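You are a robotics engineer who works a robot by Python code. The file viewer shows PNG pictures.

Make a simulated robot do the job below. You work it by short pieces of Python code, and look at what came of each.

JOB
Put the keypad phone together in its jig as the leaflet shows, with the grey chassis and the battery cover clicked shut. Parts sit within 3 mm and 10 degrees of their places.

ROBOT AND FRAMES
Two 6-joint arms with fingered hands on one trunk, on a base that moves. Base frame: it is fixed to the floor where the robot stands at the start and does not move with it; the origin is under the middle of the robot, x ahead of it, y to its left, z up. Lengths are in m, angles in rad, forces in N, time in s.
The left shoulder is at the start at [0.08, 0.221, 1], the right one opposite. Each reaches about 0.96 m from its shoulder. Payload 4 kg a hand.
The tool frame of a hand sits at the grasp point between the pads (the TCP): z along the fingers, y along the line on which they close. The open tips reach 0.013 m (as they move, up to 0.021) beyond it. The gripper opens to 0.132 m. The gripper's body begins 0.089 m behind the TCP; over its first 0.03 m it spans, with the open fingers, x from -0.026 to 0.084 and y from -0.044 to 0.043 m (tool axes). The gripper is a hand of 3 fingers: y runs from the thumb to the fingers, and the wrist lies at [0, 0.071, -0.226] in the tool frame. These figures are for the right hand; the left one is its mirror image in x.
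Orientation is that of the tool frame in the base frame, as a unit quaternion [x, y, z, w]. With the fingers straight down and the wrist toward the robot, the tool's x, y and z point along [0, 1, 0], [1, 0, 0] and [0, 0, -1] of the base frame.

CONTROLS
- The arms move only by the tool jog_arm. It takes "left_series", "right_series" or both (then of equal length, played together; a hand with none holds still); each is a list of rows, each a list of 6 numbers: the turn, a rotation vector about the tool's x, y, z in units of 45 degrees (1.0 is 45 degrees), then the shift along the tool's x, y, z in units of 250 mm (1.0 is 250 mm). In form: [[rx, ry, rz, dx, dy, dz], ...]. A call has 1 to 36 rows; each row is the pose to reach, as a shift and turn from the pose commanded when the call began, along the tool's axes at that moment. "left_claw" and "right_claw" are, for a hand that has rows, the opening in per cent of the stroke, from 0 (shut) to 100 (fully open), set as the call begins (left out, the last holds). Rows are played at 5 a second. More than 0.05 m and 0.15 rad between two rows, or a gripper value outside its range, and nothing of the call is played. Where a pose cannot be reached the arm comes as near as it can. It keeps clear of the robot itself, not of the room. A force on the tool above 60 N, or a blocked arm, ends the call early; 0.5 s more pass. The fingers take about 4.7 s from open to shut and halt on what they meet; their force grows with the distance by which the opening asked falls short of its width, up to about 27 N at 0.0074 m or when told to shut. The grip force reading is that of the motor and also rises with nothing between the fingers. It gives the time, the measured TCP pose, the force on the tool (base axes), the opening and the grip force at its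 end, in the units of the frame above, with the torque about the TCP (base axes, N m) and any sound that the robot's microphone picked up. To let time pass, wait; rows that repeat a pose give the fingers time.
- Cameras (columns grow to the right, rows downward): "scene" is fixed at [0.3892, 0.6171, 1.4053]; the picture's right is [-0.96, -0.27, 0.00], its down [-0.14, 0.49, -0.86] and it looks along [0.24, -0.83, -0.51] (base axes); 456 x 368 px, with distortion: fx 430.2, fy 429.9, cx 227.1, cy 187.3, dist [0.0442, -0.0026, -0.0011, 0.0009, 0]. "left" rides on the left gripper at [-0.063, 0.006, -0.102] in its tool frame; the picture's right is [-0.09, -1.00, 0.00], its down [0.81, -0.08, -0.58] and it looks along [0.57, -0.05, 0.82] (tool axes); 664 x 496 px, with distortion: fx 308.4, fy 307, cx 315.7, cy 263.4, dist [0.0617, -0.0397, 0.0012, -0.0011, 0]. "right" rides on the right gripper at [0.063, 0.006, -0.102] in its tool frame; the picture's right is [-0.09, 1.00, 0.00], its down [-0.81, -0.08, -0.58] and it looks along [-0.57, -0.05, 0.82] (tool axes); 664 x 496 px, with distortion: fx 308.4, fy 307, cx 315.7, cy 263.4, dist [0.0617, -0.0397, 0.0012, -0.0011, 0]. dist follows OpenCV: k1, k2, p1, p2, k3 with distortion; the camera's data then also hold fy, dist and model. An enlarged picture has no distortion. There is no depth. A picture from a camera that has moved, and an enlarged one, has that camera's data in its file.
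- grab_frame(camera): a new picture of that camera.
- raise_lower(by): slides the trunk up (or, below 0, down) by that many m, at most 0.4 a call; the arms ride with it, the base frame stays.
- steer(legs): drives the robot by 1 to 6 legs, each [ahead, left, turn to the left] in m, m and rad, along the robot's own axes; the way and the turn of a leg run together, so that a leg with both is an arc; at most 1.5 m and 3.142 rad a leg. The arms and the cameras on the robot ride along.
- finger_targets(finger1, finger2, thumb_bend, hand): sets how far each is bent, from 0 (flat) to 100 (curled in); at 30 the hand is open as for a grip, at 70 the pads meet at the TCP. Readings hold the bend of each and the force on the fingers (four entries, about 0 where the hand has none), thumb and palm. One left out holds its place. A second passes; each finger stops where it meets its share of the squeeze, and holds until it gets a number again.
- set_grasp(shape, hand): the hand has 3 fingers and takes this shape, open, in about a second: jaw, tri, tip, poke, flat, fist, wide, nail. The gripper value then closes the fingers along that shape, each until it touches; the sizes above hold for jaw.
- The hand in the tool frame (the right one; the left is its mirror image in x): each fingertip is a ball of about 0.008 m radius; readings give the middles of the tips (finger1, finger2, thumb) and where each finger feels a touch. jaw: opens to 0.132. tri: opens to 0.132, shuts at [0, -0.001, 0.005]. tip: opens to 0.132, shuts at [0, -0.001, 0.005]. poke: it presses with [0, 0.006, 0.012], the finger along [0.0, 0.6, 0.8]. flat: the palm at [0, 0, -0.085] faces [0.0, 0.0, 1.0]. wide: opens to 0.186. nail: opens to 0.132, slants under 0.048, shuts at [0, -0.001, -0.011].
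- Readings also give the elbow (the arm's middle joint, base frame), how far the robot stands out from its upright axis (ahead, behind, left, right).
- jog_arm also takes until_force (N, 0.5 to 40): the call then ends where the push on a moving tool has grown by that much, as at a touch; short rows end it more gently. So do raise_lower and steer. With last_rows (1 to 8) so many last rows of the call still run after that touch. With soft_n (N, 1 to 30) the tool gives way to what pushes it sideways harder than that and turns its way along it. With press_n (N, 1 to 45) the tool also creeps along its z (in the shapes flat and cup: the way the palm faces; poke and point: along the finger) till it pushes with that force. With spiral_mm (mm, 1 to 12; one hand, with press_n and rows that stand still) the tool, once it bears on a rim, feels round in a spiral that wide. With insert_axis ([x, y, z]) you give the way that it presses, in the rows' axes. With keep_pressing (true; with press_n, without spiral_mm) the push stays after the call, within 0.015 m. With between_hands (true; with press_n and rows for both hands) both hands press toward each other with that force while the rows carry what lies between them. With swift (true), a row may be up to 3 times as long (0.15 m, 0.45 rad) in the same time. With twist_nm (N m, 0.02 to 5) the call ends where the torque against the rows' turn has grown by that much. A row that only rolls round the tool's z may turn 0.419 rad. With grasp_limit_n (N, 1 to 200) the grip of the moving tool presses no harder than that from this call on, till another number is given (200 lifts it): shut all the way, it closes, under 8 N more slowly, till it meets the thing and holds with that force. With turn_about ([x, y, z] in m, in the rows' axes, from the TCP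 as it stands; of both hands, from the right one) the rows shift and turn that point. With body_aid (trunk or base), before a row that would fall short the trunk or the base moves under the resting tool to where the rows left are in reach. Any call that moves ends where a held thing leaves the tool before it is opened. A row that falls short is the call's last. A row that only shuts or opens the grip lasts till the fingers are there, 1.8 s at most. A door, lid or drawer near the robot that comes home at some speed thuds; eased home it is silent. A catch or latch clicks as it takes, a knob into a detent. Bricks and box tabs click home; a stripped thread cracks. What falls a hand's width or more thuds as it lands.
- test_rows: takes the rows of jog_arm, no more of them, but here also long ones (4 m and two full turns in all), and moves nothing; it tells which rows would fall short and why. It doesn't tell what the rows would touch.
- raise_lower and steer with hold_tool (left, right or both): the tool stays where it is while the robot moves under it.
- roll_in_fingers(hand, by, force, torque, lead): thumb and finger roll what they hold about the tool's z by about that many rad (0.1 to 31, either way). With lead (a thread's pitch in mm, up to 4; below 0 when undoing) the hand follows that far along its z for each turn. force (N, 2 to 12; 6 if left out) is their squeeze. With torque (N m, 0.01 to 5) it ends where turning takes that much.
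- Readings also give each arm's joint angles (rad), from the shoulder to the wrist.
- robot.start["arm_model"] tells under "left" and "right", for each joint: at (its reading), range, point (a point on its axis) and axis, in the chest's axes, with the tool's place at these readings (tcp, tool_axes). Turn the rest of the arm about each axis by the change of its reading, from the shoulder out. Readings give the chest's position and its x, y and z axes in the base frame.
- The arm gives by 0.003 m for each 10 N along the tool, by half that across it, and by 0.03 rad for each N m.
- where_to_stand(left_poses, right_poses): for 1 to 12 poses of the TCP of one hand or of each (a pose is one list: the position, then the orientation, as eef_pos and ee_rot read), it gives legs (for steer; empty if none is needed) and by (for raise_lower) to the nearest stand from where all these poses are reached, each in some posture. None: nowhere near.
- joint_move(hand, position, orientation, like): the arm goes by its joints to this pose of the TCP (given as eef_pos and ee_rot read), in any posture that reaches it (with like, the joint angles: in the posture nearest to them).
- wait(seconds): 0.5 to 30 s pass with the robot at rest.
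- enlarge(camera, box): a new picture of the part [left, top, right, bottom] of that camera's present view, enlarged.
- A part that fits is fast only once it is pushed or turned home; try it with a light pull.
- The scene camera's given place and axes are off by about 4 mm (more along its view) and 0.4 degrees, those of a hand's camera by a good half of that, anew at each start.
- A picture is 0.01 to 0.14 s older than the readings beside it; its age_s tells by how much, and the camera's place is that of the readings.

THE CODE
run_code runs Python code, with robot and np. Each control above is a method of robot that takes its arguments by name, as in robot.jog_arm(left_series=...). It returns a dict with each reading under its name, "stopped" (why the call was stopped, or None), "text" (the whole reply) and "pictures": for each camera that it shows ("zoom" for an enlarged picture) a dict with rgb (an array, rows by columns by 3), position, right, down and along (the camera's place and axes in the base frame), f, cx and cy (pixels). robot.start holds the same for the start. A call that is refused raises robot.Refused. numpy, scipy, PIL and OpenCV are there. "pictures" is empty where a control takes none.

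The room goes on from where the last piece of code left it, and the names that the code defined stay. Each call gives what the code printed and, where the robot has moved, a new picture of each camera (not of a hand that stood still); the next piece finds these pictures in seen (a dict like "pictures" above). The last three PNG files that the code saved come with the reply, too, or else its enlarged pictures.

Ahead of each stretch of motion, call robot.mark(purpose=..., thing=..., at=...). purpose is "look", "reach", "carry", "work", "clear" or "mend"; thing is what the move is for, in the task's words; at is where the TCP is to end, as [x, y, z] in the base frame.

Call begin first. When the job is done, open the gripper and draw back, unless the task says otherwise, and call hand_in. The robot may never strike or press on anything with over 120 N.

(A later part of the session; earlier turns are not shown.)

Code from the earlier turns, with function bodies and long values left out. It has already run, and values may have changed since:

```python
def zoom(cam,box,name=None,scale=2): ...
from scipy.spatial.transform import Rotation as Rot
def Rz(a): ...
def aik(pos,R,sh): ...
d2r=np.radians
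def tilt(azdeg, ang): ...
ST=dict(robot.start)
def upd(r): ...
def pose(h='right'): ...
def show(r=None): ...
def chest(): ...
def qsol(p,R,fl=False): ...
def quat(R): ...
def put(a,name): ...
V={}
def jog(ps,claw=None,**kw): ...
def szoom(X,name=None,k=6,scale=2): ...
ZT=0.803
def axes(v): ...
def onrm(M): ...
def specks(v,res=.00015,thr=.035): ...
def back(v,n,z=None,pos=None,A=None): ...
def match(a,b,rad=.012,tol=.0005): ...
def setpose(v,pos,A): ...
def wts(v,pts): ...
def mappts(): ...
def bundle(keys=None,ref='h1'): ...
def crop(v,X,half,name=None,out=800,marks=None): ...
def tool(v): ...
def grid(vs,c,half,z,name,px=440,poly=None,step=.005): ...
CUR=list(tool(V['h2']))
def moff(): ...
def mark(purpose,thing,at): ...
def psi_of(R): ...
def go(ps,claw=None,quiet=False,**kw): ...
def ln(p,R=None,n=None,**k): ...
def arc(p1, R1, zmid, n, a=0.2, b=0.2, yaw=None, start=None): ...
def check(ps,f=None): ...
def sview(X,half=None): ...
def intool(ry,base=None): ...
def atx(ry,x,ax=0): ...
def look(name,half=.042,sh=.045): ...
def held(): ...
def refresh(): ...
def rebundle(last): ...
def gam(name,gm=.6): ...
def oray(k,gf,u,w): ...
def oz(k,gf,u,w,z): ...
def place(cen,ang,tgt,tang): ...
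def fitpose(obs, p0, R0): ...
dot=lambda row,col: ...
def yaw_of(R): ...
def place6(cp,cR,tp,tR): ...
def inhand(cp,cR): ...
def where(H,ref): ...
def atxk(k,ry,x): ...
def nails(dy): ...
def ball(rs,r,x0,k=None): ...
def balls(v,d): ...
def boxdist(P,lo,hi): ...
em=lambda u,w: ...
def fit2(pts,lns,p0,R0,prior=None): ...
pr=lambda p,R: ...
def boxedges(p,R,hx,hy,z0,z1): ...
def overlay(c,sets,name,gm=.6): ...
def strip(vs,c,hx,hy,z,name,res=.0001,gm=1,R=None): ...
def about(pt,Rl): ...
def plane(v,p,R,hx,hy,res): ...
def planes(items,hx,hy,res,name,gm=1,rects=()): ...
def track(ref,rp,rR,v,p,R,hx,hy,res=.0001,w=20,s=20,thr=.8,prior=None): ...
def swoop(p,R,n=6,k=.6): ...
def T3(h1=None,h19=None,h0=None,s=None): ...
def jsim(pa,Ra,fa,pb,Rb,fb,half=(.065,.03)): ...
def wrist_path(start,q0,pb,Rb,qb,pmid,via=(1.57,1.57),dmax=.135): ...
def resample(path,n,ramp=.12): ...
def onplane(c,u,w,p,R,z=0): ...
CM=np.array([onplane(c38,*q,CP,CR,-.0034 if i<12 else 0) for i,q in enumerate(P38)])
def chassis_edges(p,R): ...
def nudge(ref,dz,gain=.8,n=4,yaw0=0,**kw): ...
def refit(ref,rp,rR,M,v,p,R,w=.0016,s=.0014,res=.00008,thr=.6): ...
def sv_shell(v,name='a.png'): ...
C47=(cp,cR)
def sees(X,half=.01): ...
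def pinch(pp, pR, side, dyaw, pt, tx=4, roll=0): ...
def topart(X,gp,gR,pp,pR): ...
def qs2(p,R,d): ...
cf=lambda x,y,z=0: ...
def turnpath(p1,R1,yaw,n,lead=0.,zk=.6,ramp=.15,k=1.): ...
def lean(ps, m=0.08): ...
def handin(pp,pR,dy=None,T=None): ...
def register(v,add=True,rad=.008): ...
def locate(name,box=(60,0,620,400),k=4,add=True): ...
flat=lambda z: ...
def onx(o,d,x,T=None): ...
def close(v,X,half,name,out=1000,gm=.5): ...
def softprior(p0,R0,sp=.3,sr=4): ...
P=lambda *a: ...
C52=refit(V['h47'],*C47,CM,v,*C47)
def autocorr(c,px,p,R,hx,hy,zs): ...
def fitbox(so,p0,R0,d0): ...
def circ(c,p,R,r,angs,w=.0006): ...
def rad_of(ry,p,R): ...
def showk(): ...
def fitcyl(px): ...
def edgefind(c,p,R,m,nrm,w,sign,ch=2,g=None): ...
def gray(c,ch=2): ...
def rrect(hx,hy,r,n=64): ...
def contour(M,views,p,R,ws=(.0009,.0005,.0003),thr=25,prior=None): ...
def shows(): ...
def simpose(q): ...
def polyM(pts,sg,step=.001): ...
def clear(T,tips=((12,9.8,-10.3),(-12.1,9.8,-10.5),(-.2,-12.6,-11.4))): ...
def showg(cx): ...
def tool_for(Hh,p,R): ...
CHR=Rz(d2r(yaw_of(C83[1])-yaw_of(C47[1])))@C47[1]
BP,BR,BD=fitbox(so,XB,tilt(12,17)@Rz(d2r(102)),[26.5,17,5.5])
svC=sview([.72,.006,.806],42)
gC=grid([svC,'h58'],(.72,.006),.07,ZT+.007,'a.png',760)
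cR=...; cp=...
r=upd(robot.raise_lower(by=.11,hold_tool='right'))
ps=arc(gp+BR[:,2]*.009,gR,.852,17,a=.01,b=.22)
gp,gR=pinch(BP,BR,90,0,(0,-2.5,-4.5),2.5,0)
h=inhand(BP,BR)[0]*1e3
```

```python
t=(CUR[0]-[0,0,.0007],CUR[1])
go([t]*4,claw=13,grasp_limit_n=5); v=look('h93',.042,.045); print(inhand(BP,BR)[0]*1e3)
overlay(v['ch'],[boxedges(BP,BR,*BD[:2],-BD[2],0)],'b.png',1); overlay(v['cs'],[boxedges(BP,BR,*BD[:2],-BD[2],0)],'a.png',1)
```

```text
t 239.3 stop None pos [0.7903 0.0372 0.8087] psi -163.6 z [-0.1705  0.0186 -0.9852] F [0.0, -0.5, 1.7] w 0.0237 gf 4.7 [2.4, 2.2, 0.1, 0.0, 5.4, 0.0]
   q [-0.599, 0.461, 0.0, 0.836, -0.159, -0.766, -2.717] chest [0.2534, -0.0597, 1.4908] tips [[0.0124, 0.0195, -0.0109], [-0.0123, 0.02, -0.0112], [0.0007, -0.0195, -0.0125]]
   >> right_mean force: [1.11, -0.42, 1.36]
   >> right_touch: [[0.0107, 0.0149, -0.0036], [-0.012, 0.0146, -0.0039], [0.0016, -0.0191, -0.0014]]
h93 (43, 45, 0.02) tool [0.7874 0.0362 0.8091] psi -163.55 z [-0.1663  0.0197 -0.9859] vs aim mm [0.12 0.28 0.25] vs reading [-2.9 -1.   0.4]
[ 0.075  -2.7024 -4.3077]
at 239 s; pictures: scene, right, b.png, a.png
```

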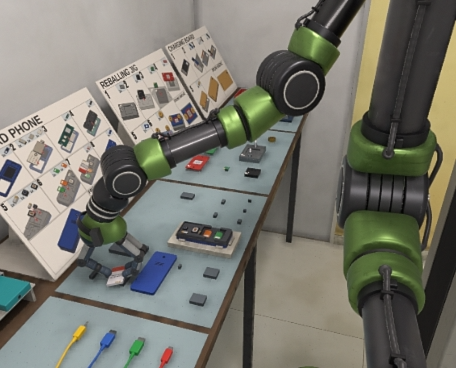

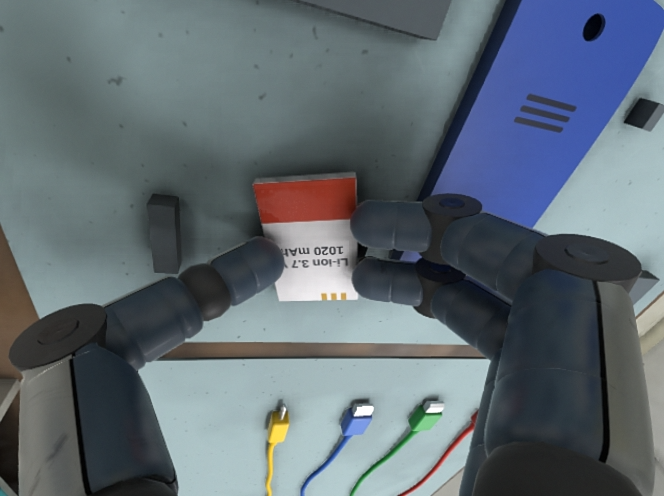

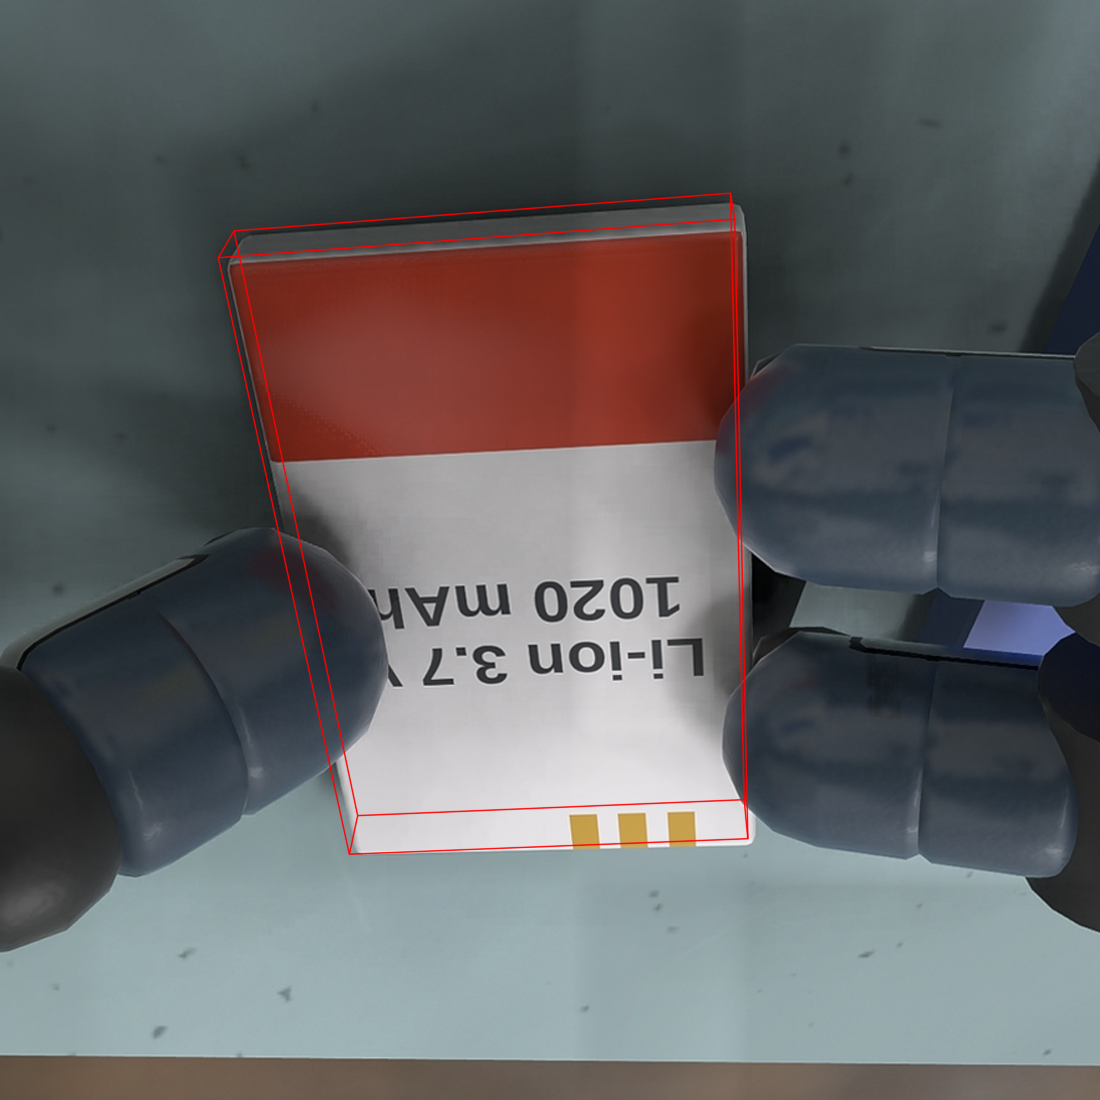

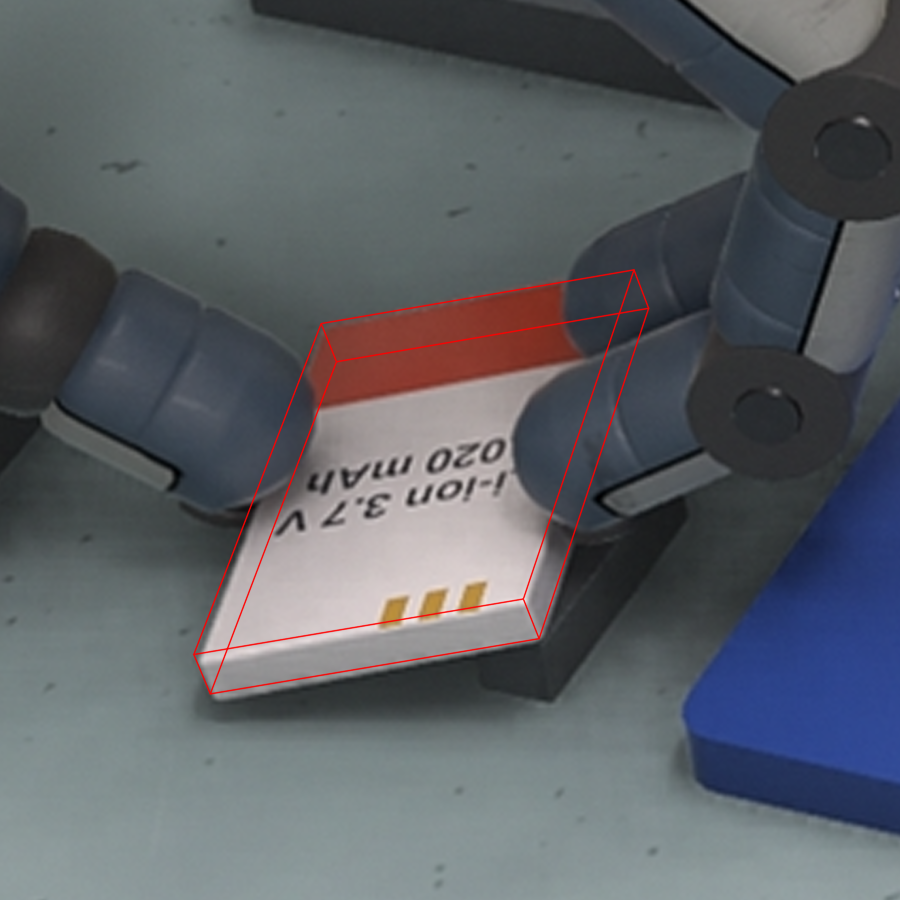

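```python
bp,bR=track(V['h92'],BP,BR,v,BP+BR@np.array(P(.5,.6,0)),BR,.027,.017)
H=inhand(bp,bR); print(H[0]*1e3)
C90=refit(V['h52'],*C52,CM,V['h90'],*C52); CH0=C47[0]+(C90[0]-C52[0])*[1,1,0]; CHR=Rz(d2r(yaw_of(C90[1])-yaw_of(C47[1])))@C47[1]
tp,tR=place6(bp,bR,cf(-20.15,.15,9.5),CHR)
ps=arc(tp,tR,.853,25,a=.18,b=.13); 
ps=[(p,tilt(205,5*np.sin(np.pi*(i/25)**2)**2)@R) for i,(p,R) in enumerate(ps,1)]
print(np.round([p for p,R in ps],3)[::2]); check(ps)
low=[min((p+R@(H[0]+H[1]@np.array(P(i*26.5,j*17,-5.3))))[2] for i in(1,-1) for j in(1,-1)) for p,R in ps]; print(np.round(low,3))
```

```text
track n 29 res mm 0.001 [0.79   0.0372 0.813 ] yaw 106.02 [0.2251 0.0068 0.9743]
[-0.5375 -2.1387 -4.2914]
refit n 10 res 0.013 off [ 0.    0.14 12.4 ] yaw 0.28 [-0.0059  0.0053  1.    ]
[[ 0.787  0.036  0.811]
 [ 0.787  0.036  0.82 ]
 [ 0.782  0.031  0.835]
 [ 0.77   0.018  0.847]
 [ 0.753 -0.     0.853]
 [ 0.733 -0.022  0.853]
 [ 0.711 -0.045  0.853]
 [ 0.689 -0.068  0.853]
 [ 0.669 -0.089  0.853]
 [ 0.652 -0.107  0.853]
 [ 0.641 -0.119  0.848]
 [ 0.637 -0.123  0.842]
 [ 0.637 -0.123  0.839]]
step 0.016 0.140 margins [0.28, 0.3, 0.53, 0.86, 0.64, 0.38, 0.16, 0.05, 0.03, 0.03] [-0.673   0.0326  0.      1.4771 -0.6262 -1.9735 -0.9888]
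every row is in reach
[0.804 0.808 0.814 0.821 0.828 0.836 0.842 0.846 0.848 0.848 0.848 0.849 0.849 0.849 0.849 0.849 0.849 0.849 0.849 0.848 0.846 0.843 0.841 0.839 0.838]
at 239 s; pictures: scene
```

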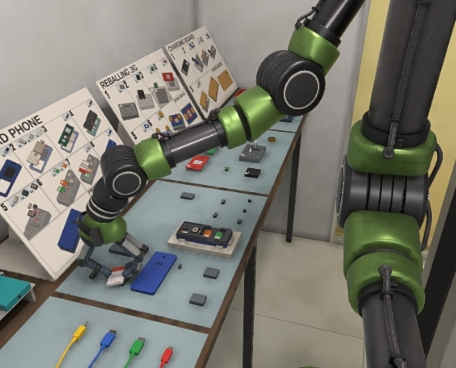

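```python
mark('carry','battery',tp-[0,0,.007])
go(ps); v=look('h94',.042,.045); p_,R_=where(H,cf(-20.15,.15))
p2,R2=track(V['h92'],BP,BR,v,p_,R_,.027,.017); print((p2-p_)@CHR*1e3,np.degrees(Rot.from_matrix(R_.T@R2).as_rotvec()))
for cc,nm in((v['ch'],'b.png'),(v['cs'],'a.png')): overlay(cc,[boxedges(p2,R2,*BD[:2],-BD[2],0),boxedges(cf(-20.15,.15),CHR,.02695,.0174,0,0)],nm,.55)
```

```text
t 244.7 stop None pos [ 0.641  -0.1229  0.838 ] psi 89.1 z [ 0.0094 -0.0721 -0.9974] F [-1.0, -0.2, -0.2] w 0.0236 gf 5.5 [2.2, 2.1, 0.0, 0.1, 4.7, 0.0]
   q [-0.672, 0.042, 0.0, 1.468, -0.628, -1.97, -0.991] chest [0.253, -0.0594, 1.4906] tips [[0.0124, 0.0195, -0.0109], [-0.0123, 0.02, -0.0112], [0.0007, -0.0195, -0.0125]]
   >> right_touch: [[0.0108, 0.0149, -0.0041], [-0.012, 0.0147, -0.0039], [0.0005, -0.0193, -0.0018]]
h94 (145, 192, 0.021) tool [ 0.6368 -0.1225  0.839 ] psi 88.99 z [ 0.0096 -0.0727 -0.9973] vs aim mm [0.15 0.53 0.11] vs reading [-4.2  0.4  1. ]
part off mm [0.11 0.58 9.62] yaw off 0.35 normal [-0.0021  0.0077  1.    ]
track n 28 res mm 0.001 [ 0.6373 -0.1244  0.8434] yaw -0.94 [0.0014 0.0087 1.    ]
[ 0.0077 -0.0007 -0.06  ] [-0.0579  0.1993 -0.0157]
at 245 s; pictures: scene, right, b.png, a.png
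```

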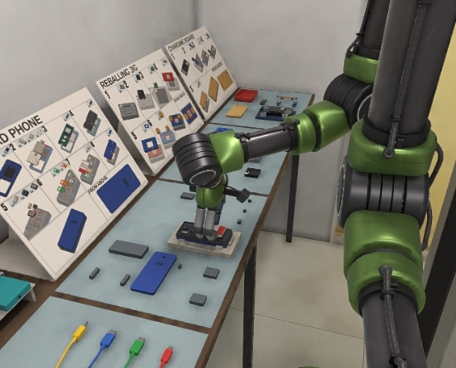

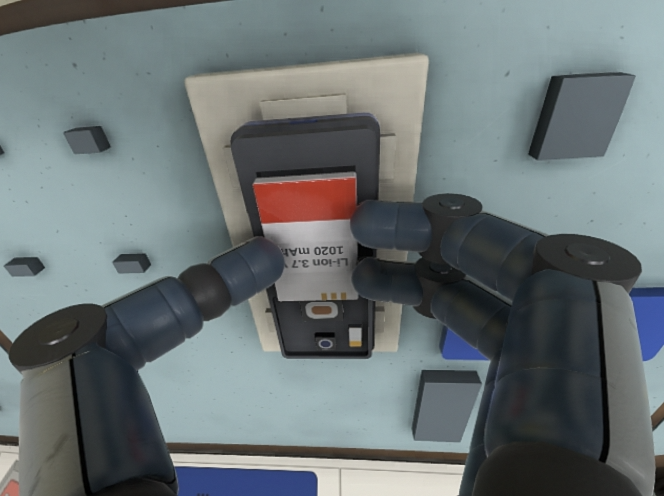

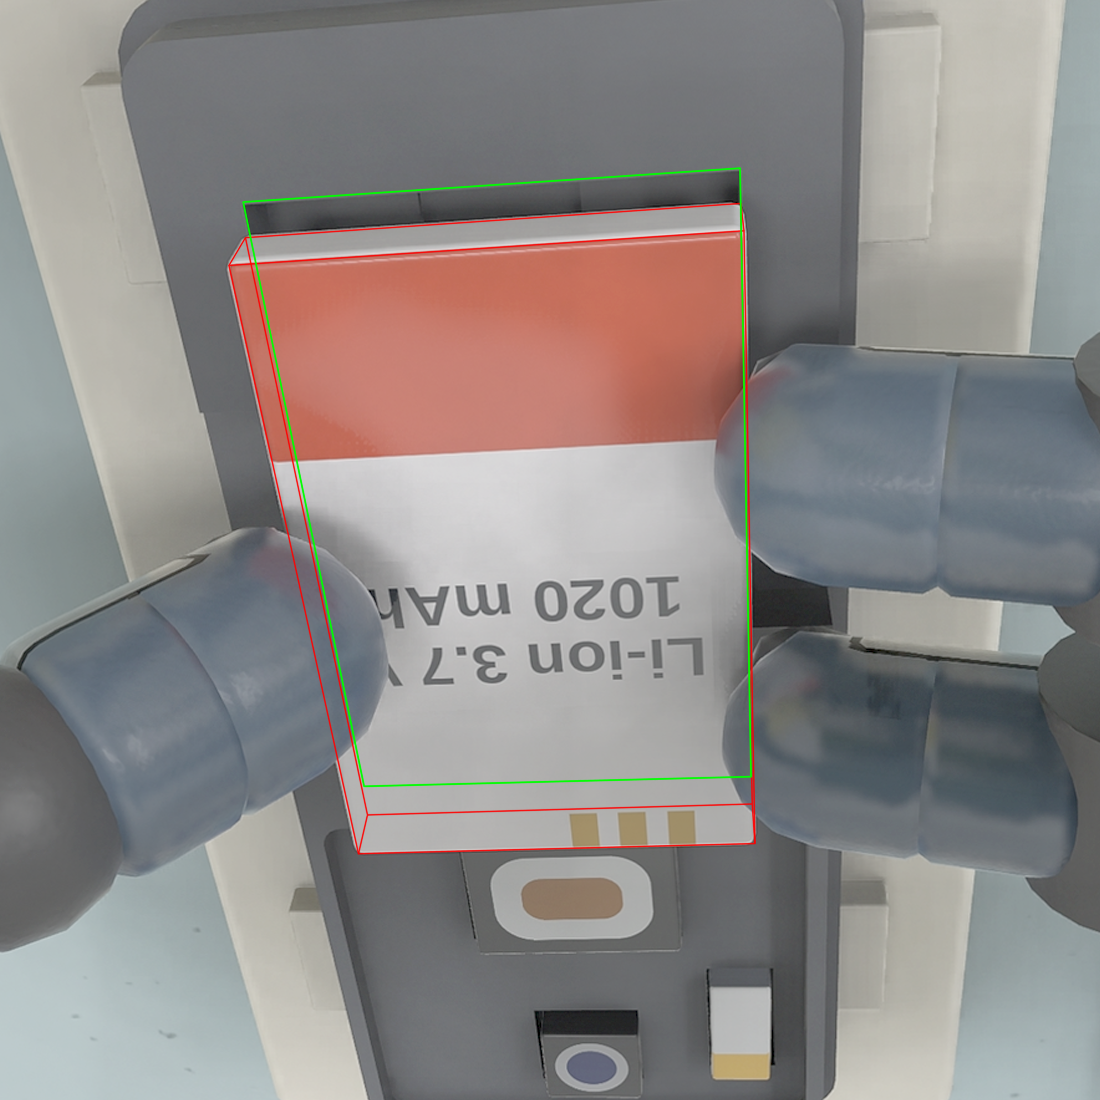

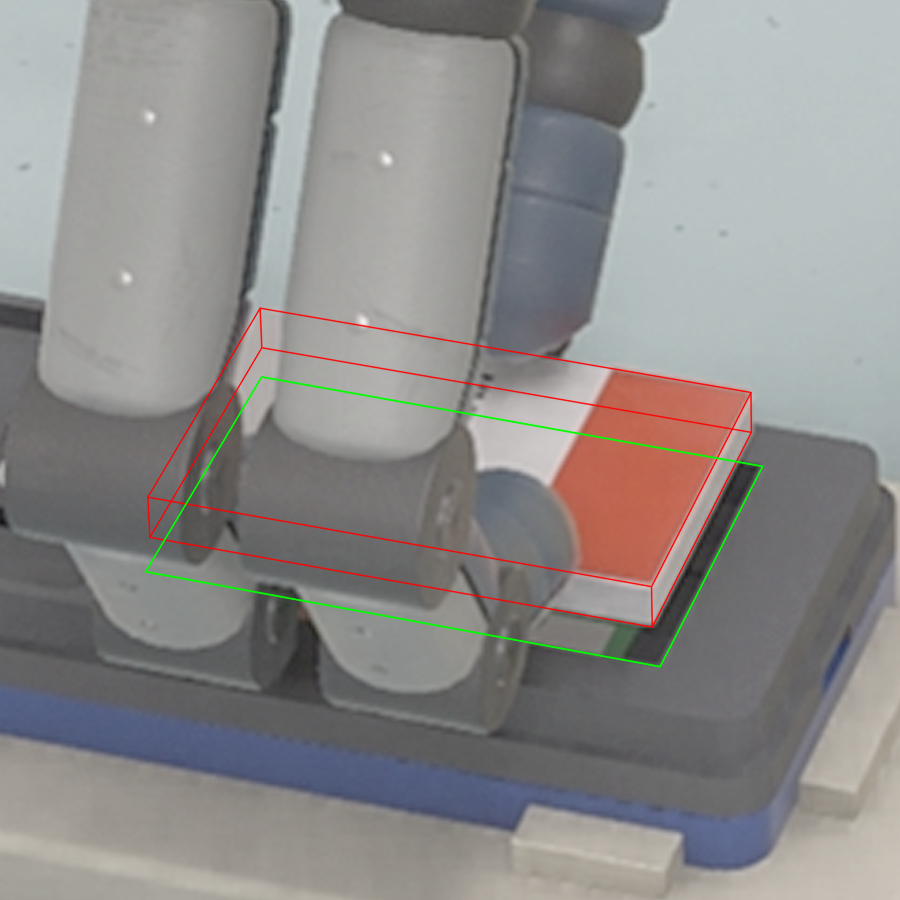

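```python
H=inhand(p2,R2); BT=cf(-20.15,.15)
nudge(BT,.0064,gain=.85,n=3,yaw0=.3,quiet=True); v=locate('h95'); pm,Rm=where(H,BT); e=(pm-BT)@CHR*1e3
if max(abs(e[:2]))<.33:
    nudge(BT,.003,gain=.6,n=3,yaw0=.3); v=locate('h96'); pm,Rm=where(H,BT)
def showb():
    c=crop(v,pm,.036,None,1100); overlay(c,[boxedges(pm,Rm,*BD[:2],-BD[2],0),boxedges(BT,CHR,.02695,.0174,0,0)],'b.png',.55)
    cs=crop(sview(pm),pm,.04,'a.png',900); gam('a.png')
showb()
```

```text
h95 (148, 181, 0.022) tool [ 0.6369 -0.1236  0.8359] psi 89.08 z [ 0.0071 -0.0723 -0.9974] vs aim mm [ 0.21 -0.55  0.06] vs reading [-2.3 -0.5  0.1]
part off mm [ 0.26 -0.46  6.45] yaw off 0.41 normal [0.004  0.0082 1.    ]
at 246 s; pictures: scene, right, b.png, a.png
```

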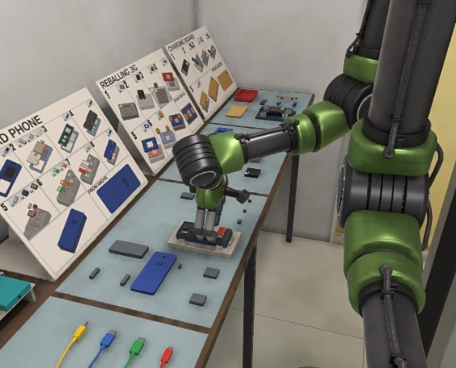

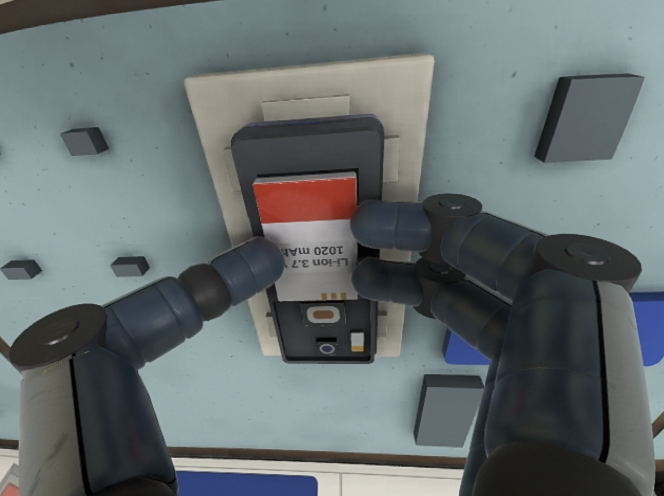

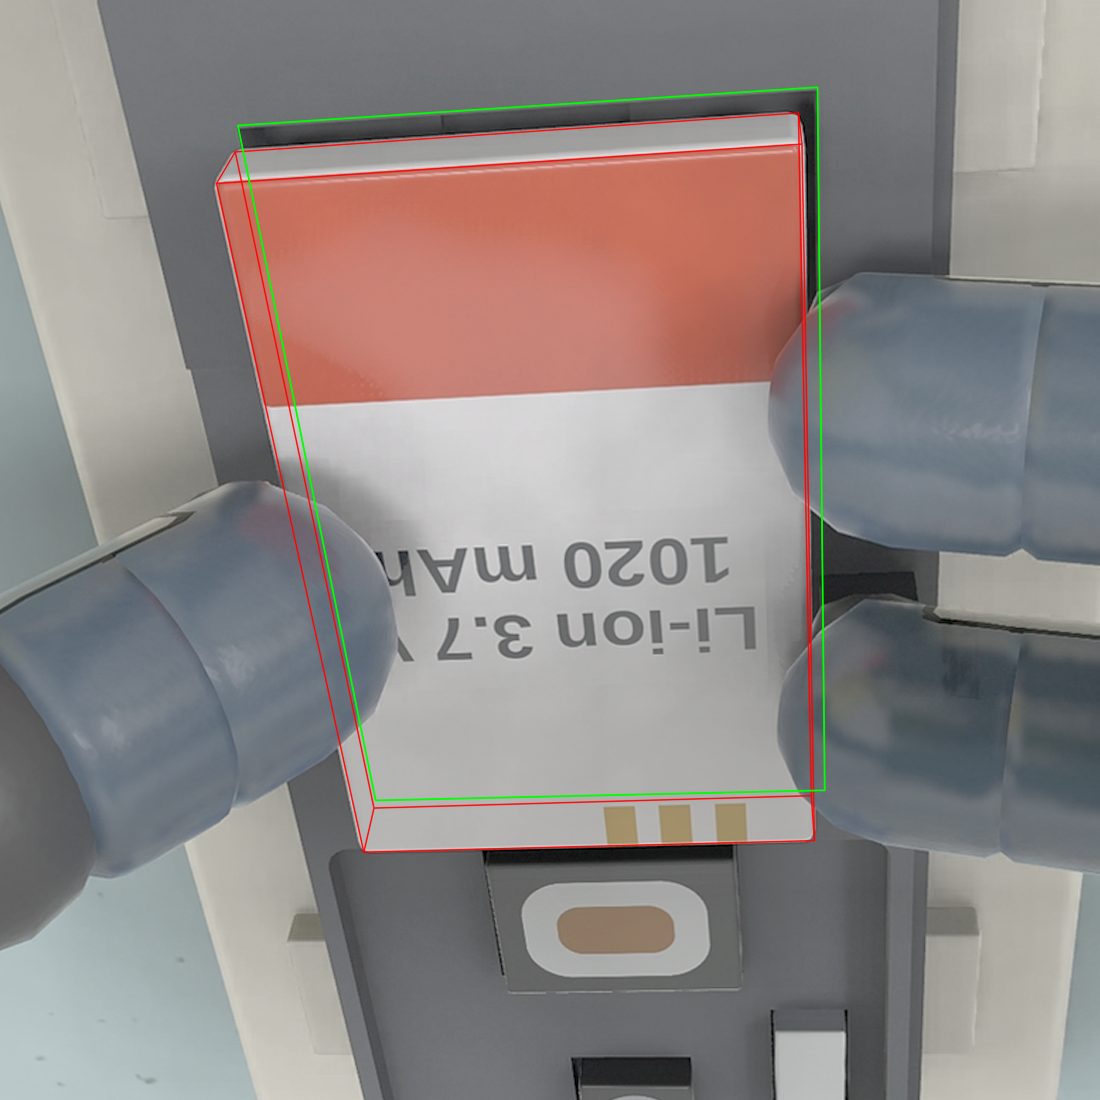

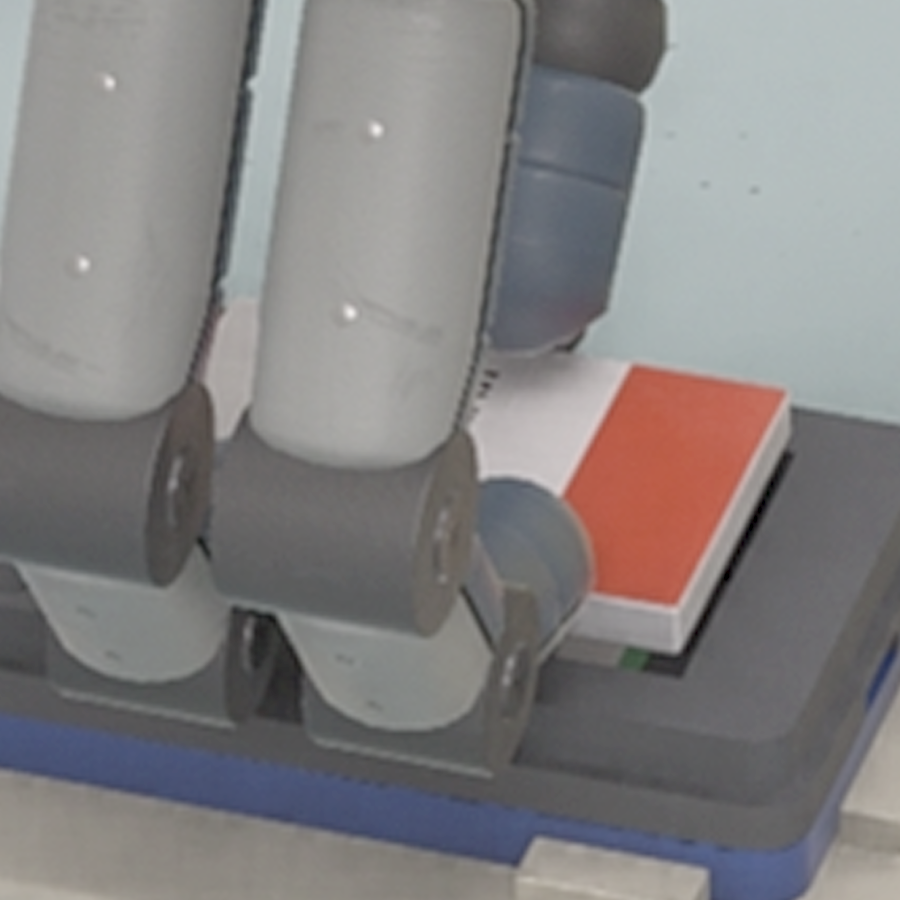

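```python
nudge(BT,.0043,gain=.9,n=4,yaw0=.35); v=locate('h96'); pm,Rm=where(H,BT); showb()
```

```text
t 246.5 stop None pos [ 0.6402 -0.1217  0.8327] psi 89.2 z [ 0.0055 -0.068  -0.9977] F [-0.2, -0.2, -0.3] w 0.0236 gf 5.4 [2.2, 2.0, 0.0, 0.0, 4.9, 0.0]
   q [-0.67, 0.044, 0.0, 1.45, -0.625, -1.958, -0.984] chest [0.2529, -0.0595, 1.4906] tips [[0.0124, 0.0195, -0.0109], [-0.0123, 0.02, -0.0112], [0.0007, -0.0195, -0.0125]]
   >> right_touch: [[0.0107, 0.0148, -0.0042], [-0.0123, 0.0155, -0.0039], [0.0016, -0.019, -0.0025]]
h96 (142, 173, 0.022) tool [ 0.6367 -0.1231  0.834 ] psi 89.08 z [ 0.0072 -0.0723 -0.9974] vs aim mm [-0.05  0.09  0.27] vs reading [-3.5 -1.4  1.3]
part off mm [-0.03  0.05  4.57] yaw off 0.41 normal [0.0039 0.0083 1.    ]
at 246 s; pictures: scene, b.png, a.png
```

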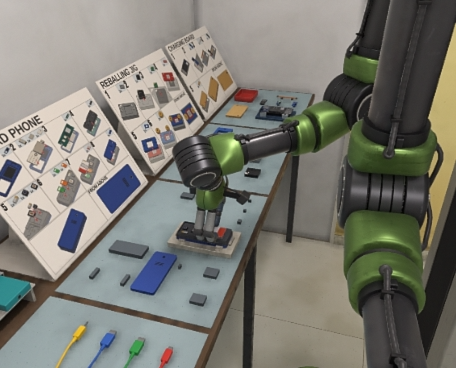

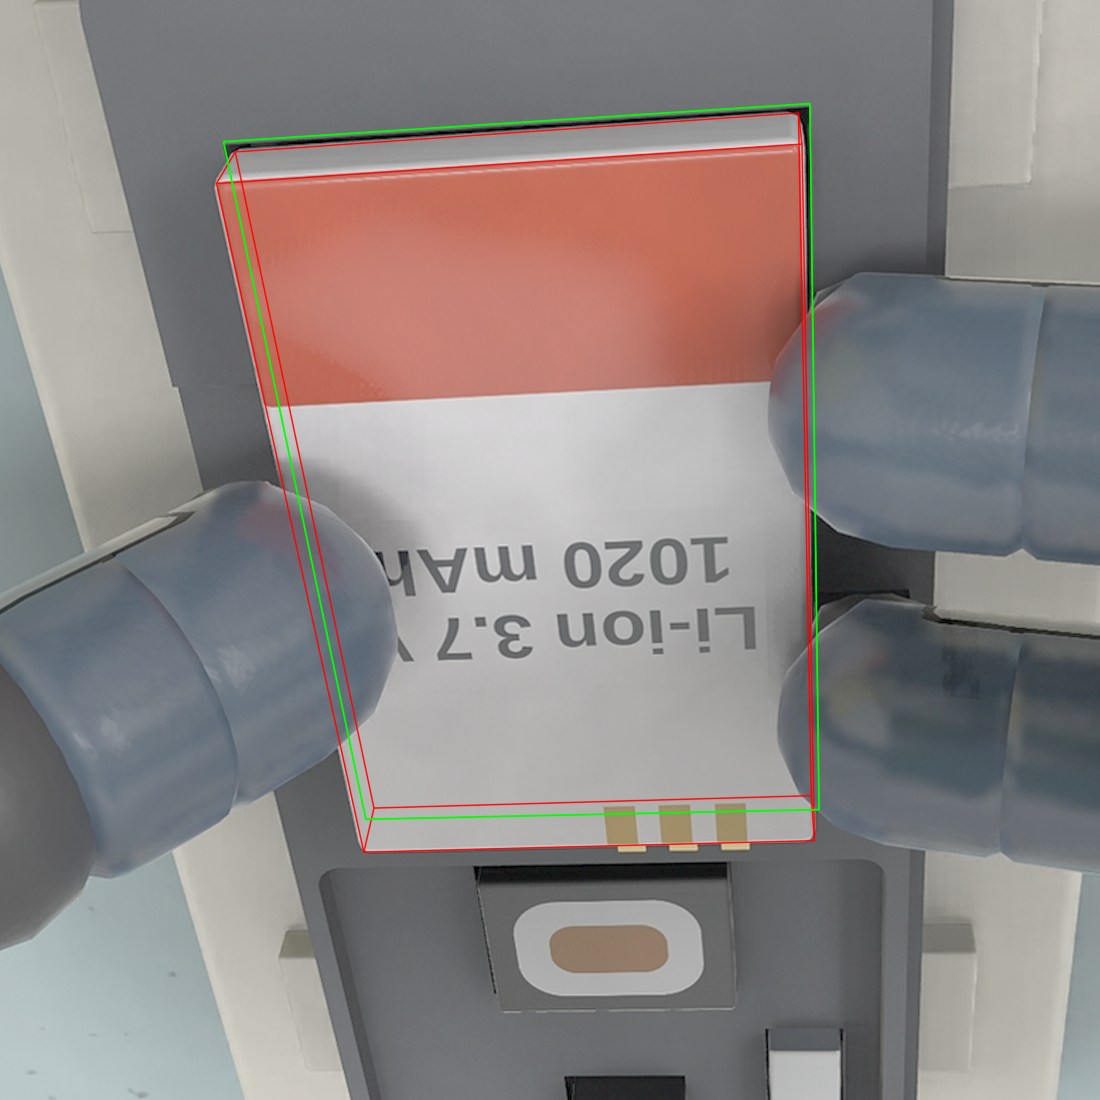

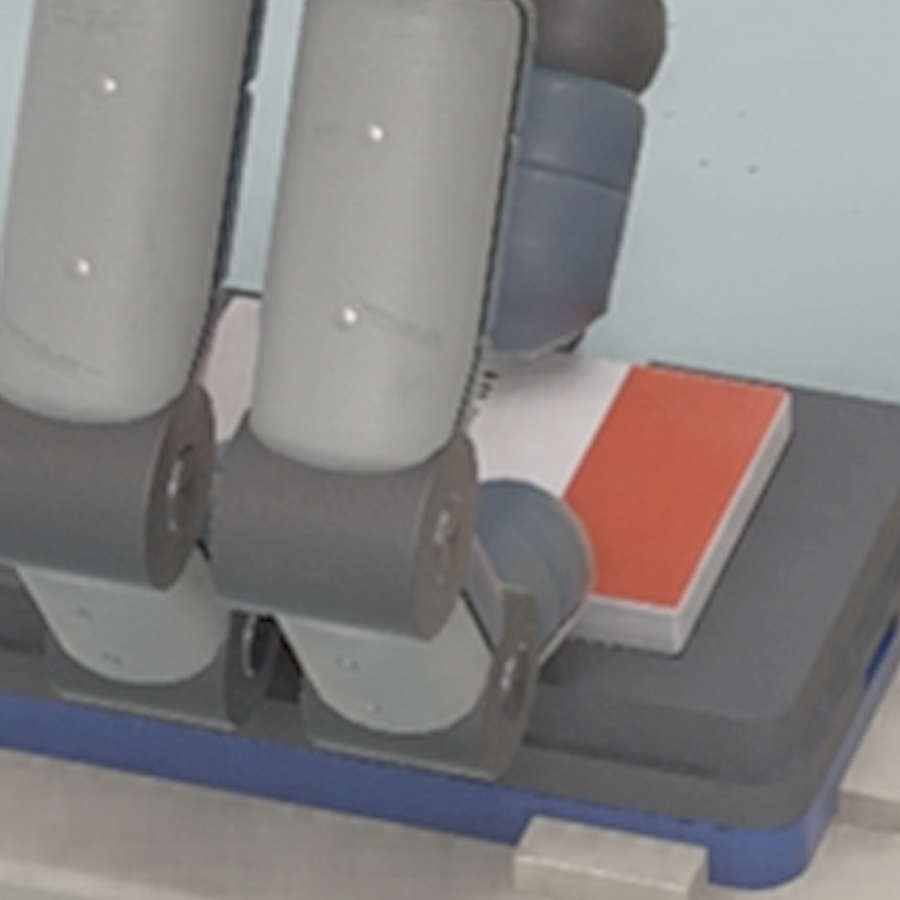

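```python
go(ln(CUR[0]-[0,0,.0016],CUR[1],n=2))
mark('clear','battery',CUR[0]+[0,0,.02])
ps=[tuple(CUR)]*2+ln(CUR[0]+[0,0,.02],tilt(205,4)@CUR[1],n=5)
if ST['right_force'][2]<3 and check(ps):
    go(ps,claw=37); v=locate('h97')
    q=track(V['h92'],BP,BR,v,cf(-20.15,.15,-.5),CHR,.027,.017); print((q[0]-CH0)@CHR*1e3)
    c=crop(v,cf(0,0),.06,'b.png',1100); gam('b.png'); cs=crop(sview(cf(0,0)),cf(0,0,-3),.07,'a.png',900); gam('a.png')
```

```text
t 247.0 stop None pos [ 0.6399 -0.1232  0.8316] psi 89.2 z [ 0.0055 -0.068  -0.9977] F [0.0, -0.2, -0.2] w 0.0236 gf 4.7 [2.2, 2.1, 0.0, 0.1, 4.8, 0.0]
   q [-0.672, 0.045, 0.0, 1.445, -0.623, -1.955, -0.981] chest [0.2528, -0.0595, 1.4906] tips [[0.0124, 0.0195, -0.0109], [-0.0123, 0.02, -0.0112], [0.0007, -0.0195, -0.0125]]
   >> right_touch: [[0.0113, 0.0156, -0.0038], [-0.0119, 0.0154, -0.0042], [0.0009, -0.0189, -0.0021]]
step 0.006 0.021 margins [0.05, 0.05, 0.05, 0.04, 0.04, 0.04, 0.04, 0.04] [-0.6827 -0.0097  0.      1.5695 -0.6392 -1.9694 -0.9749]
every row is in reach
t 249.8 stop None pos [ 0.6399 -0.1233  0.8504] psi 88.9 z [ 0.0716 -0.0406 -0.9966] F [-0.8, -0.7, -0.3] w 0.0486 gf 0.1 [0.0, 0.1, 0.0, 0.0, 0.0, 0.0]
   q [-0.681, -0.005, 0.0, 1.564, -0.639, -1.962, -0.972] chest [0.2527, -0.0596, 1.4906] tips [[0.0114, 0.0334, -0.0093], [-0.0119, 0.033, -0.0096], [-0.0006, -0.0335, -0.0124]]
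h97 (257, 321, 0.021) tool [ 0.6369 -0.123   0.8517] psi 88.86 z [ 0.0726 -0.0446 -0.9964] vs aim mm [ 0.23  0.07 -0.65] vs reading [-3.   0.3  1.3]
track n 33 res mm 0.002 [ 0.6372 -0.125   0.8332] yaw -0.92 [-0.0024  0.001   1.    ]
[-20.1054   0.1117  -0.6535]
at 250 s; pictures: scene, right, b.png, a.png
```

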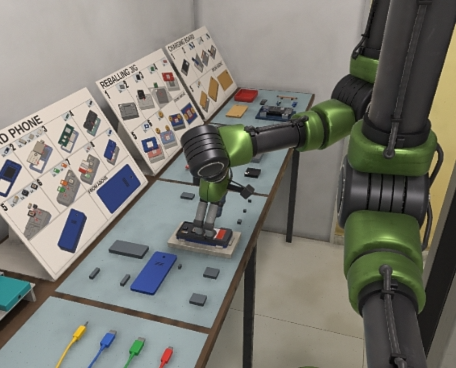

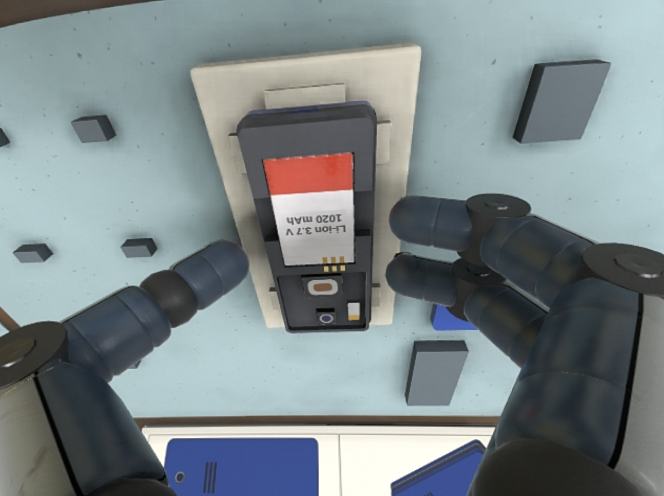

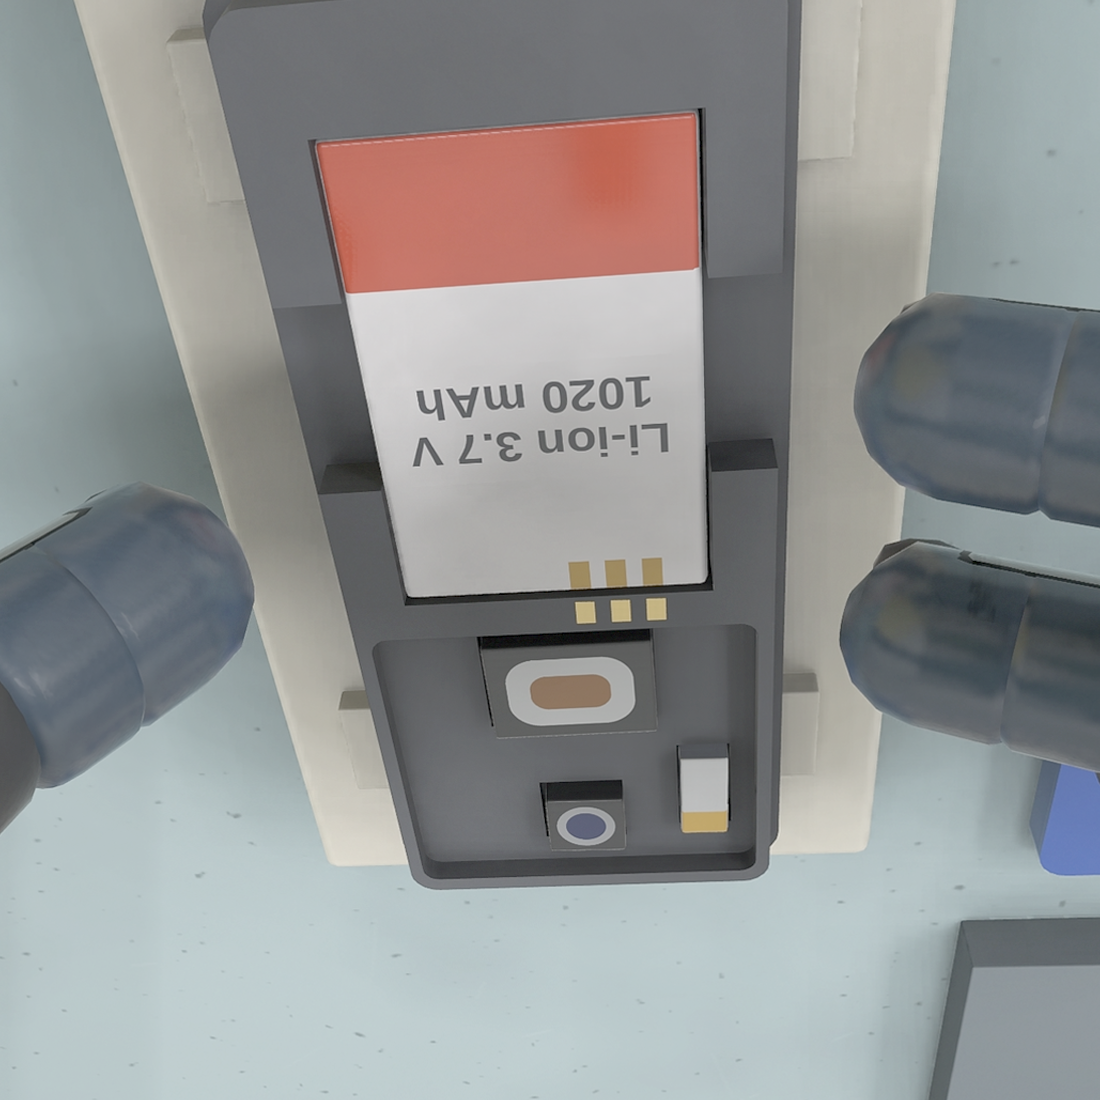

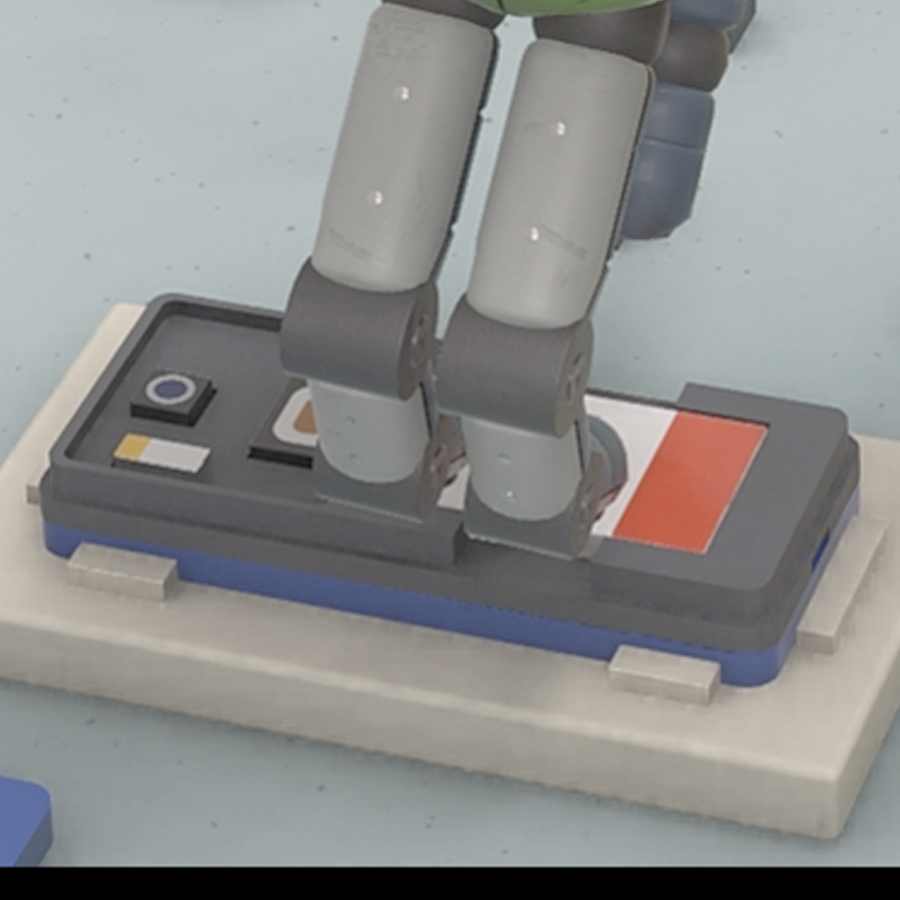

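```python
z=zoom('scene',[80,120,156,181],'c.png',2)
VP=gC(395.5,360.5); VR=Rz(d2r(-91.25)); print(VP)
planes([('h92',VP,VR),(svC,VP,VR),('h75',VP,VR)],.064,.03,.00012,'a.png',.7,rects=[[(0,0,.06,.026)]]*3)
gp,gR=pinch(VP,VR,90,0,(0,-2.8,-3.9),1.1,0); print(gp,qsol(gp,gR)); handin(VP,VR,57.5,T=(gp,gR))
n=20; ps=arc(gp+[0,0,.009],gR,.852,n,a=.01,b=.25)
ps=[(p,tilt(205,9*np.sin(np.pi*(i/n))**2)@R) for i,(p,R) in enumerate(ps,1)]
print(np.round([p for p,R in ps],3)[::2]); check(ps)
```

```text
[0.7236 0.0031 0.81  ]
[0.7263 0.0031 0.806 ] [-0.5383  0.6703  0.      0.421   0.3611 -1.7209  0.4978]
balls [[-12.0, 31.4, 5.8], [12.0, 31.0, 6.5], [-0.0, -26.2, 8.5]] f1 [[-7.2, 26.7, -2.1], [-16.8, 26.7, -2.1]] f2 [[7.2, 26.4, -1.5], [16.8, 26.4, -1.5]] th [[-4.8, -26.0, -1.7], [4.8, -26.0, -1.7]]
[[ 0.638 -0.122  0.852]
 [ 0.644 -0.113  0.852]
 [ 0.655 -0.097  0.852]
 [ 0.669 -0.077  0.852]
 [ 0.685 -0.055  0.852]
 [ 0.7   -0.033  0.851]
 [ 0.714 -0.015  0.844]
 [ 0.723 -0.002  0.834]
 [ 0.726  0.003  0.823]
 [ 0.726  0.003  0.816]]
step 0.014 0.140 margins [0.03, -0.0, -0.06, -0.1, -0.1, -0.07, 0.01, 0.1, 0.17, 0.21, 0.19] [-0.5383  0.6232  0.      0.5402  0.3658 -1.7883  0.5239]
right hand would fall short: row 4, 5, 6, 7, 8, 9, 10, 11, 12, 13, 14, 15, 16, 17, 18, 19, 20 (row 4: joint 5 at its end (1 is at the shoulder); short by 0.005 m and 0.052 rad; another posture of the arm reaches the last pose; with body_aid the robot looks for a place from which the rows are in reach)
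at 250 s; pictures: scene, c.png, a.png
```

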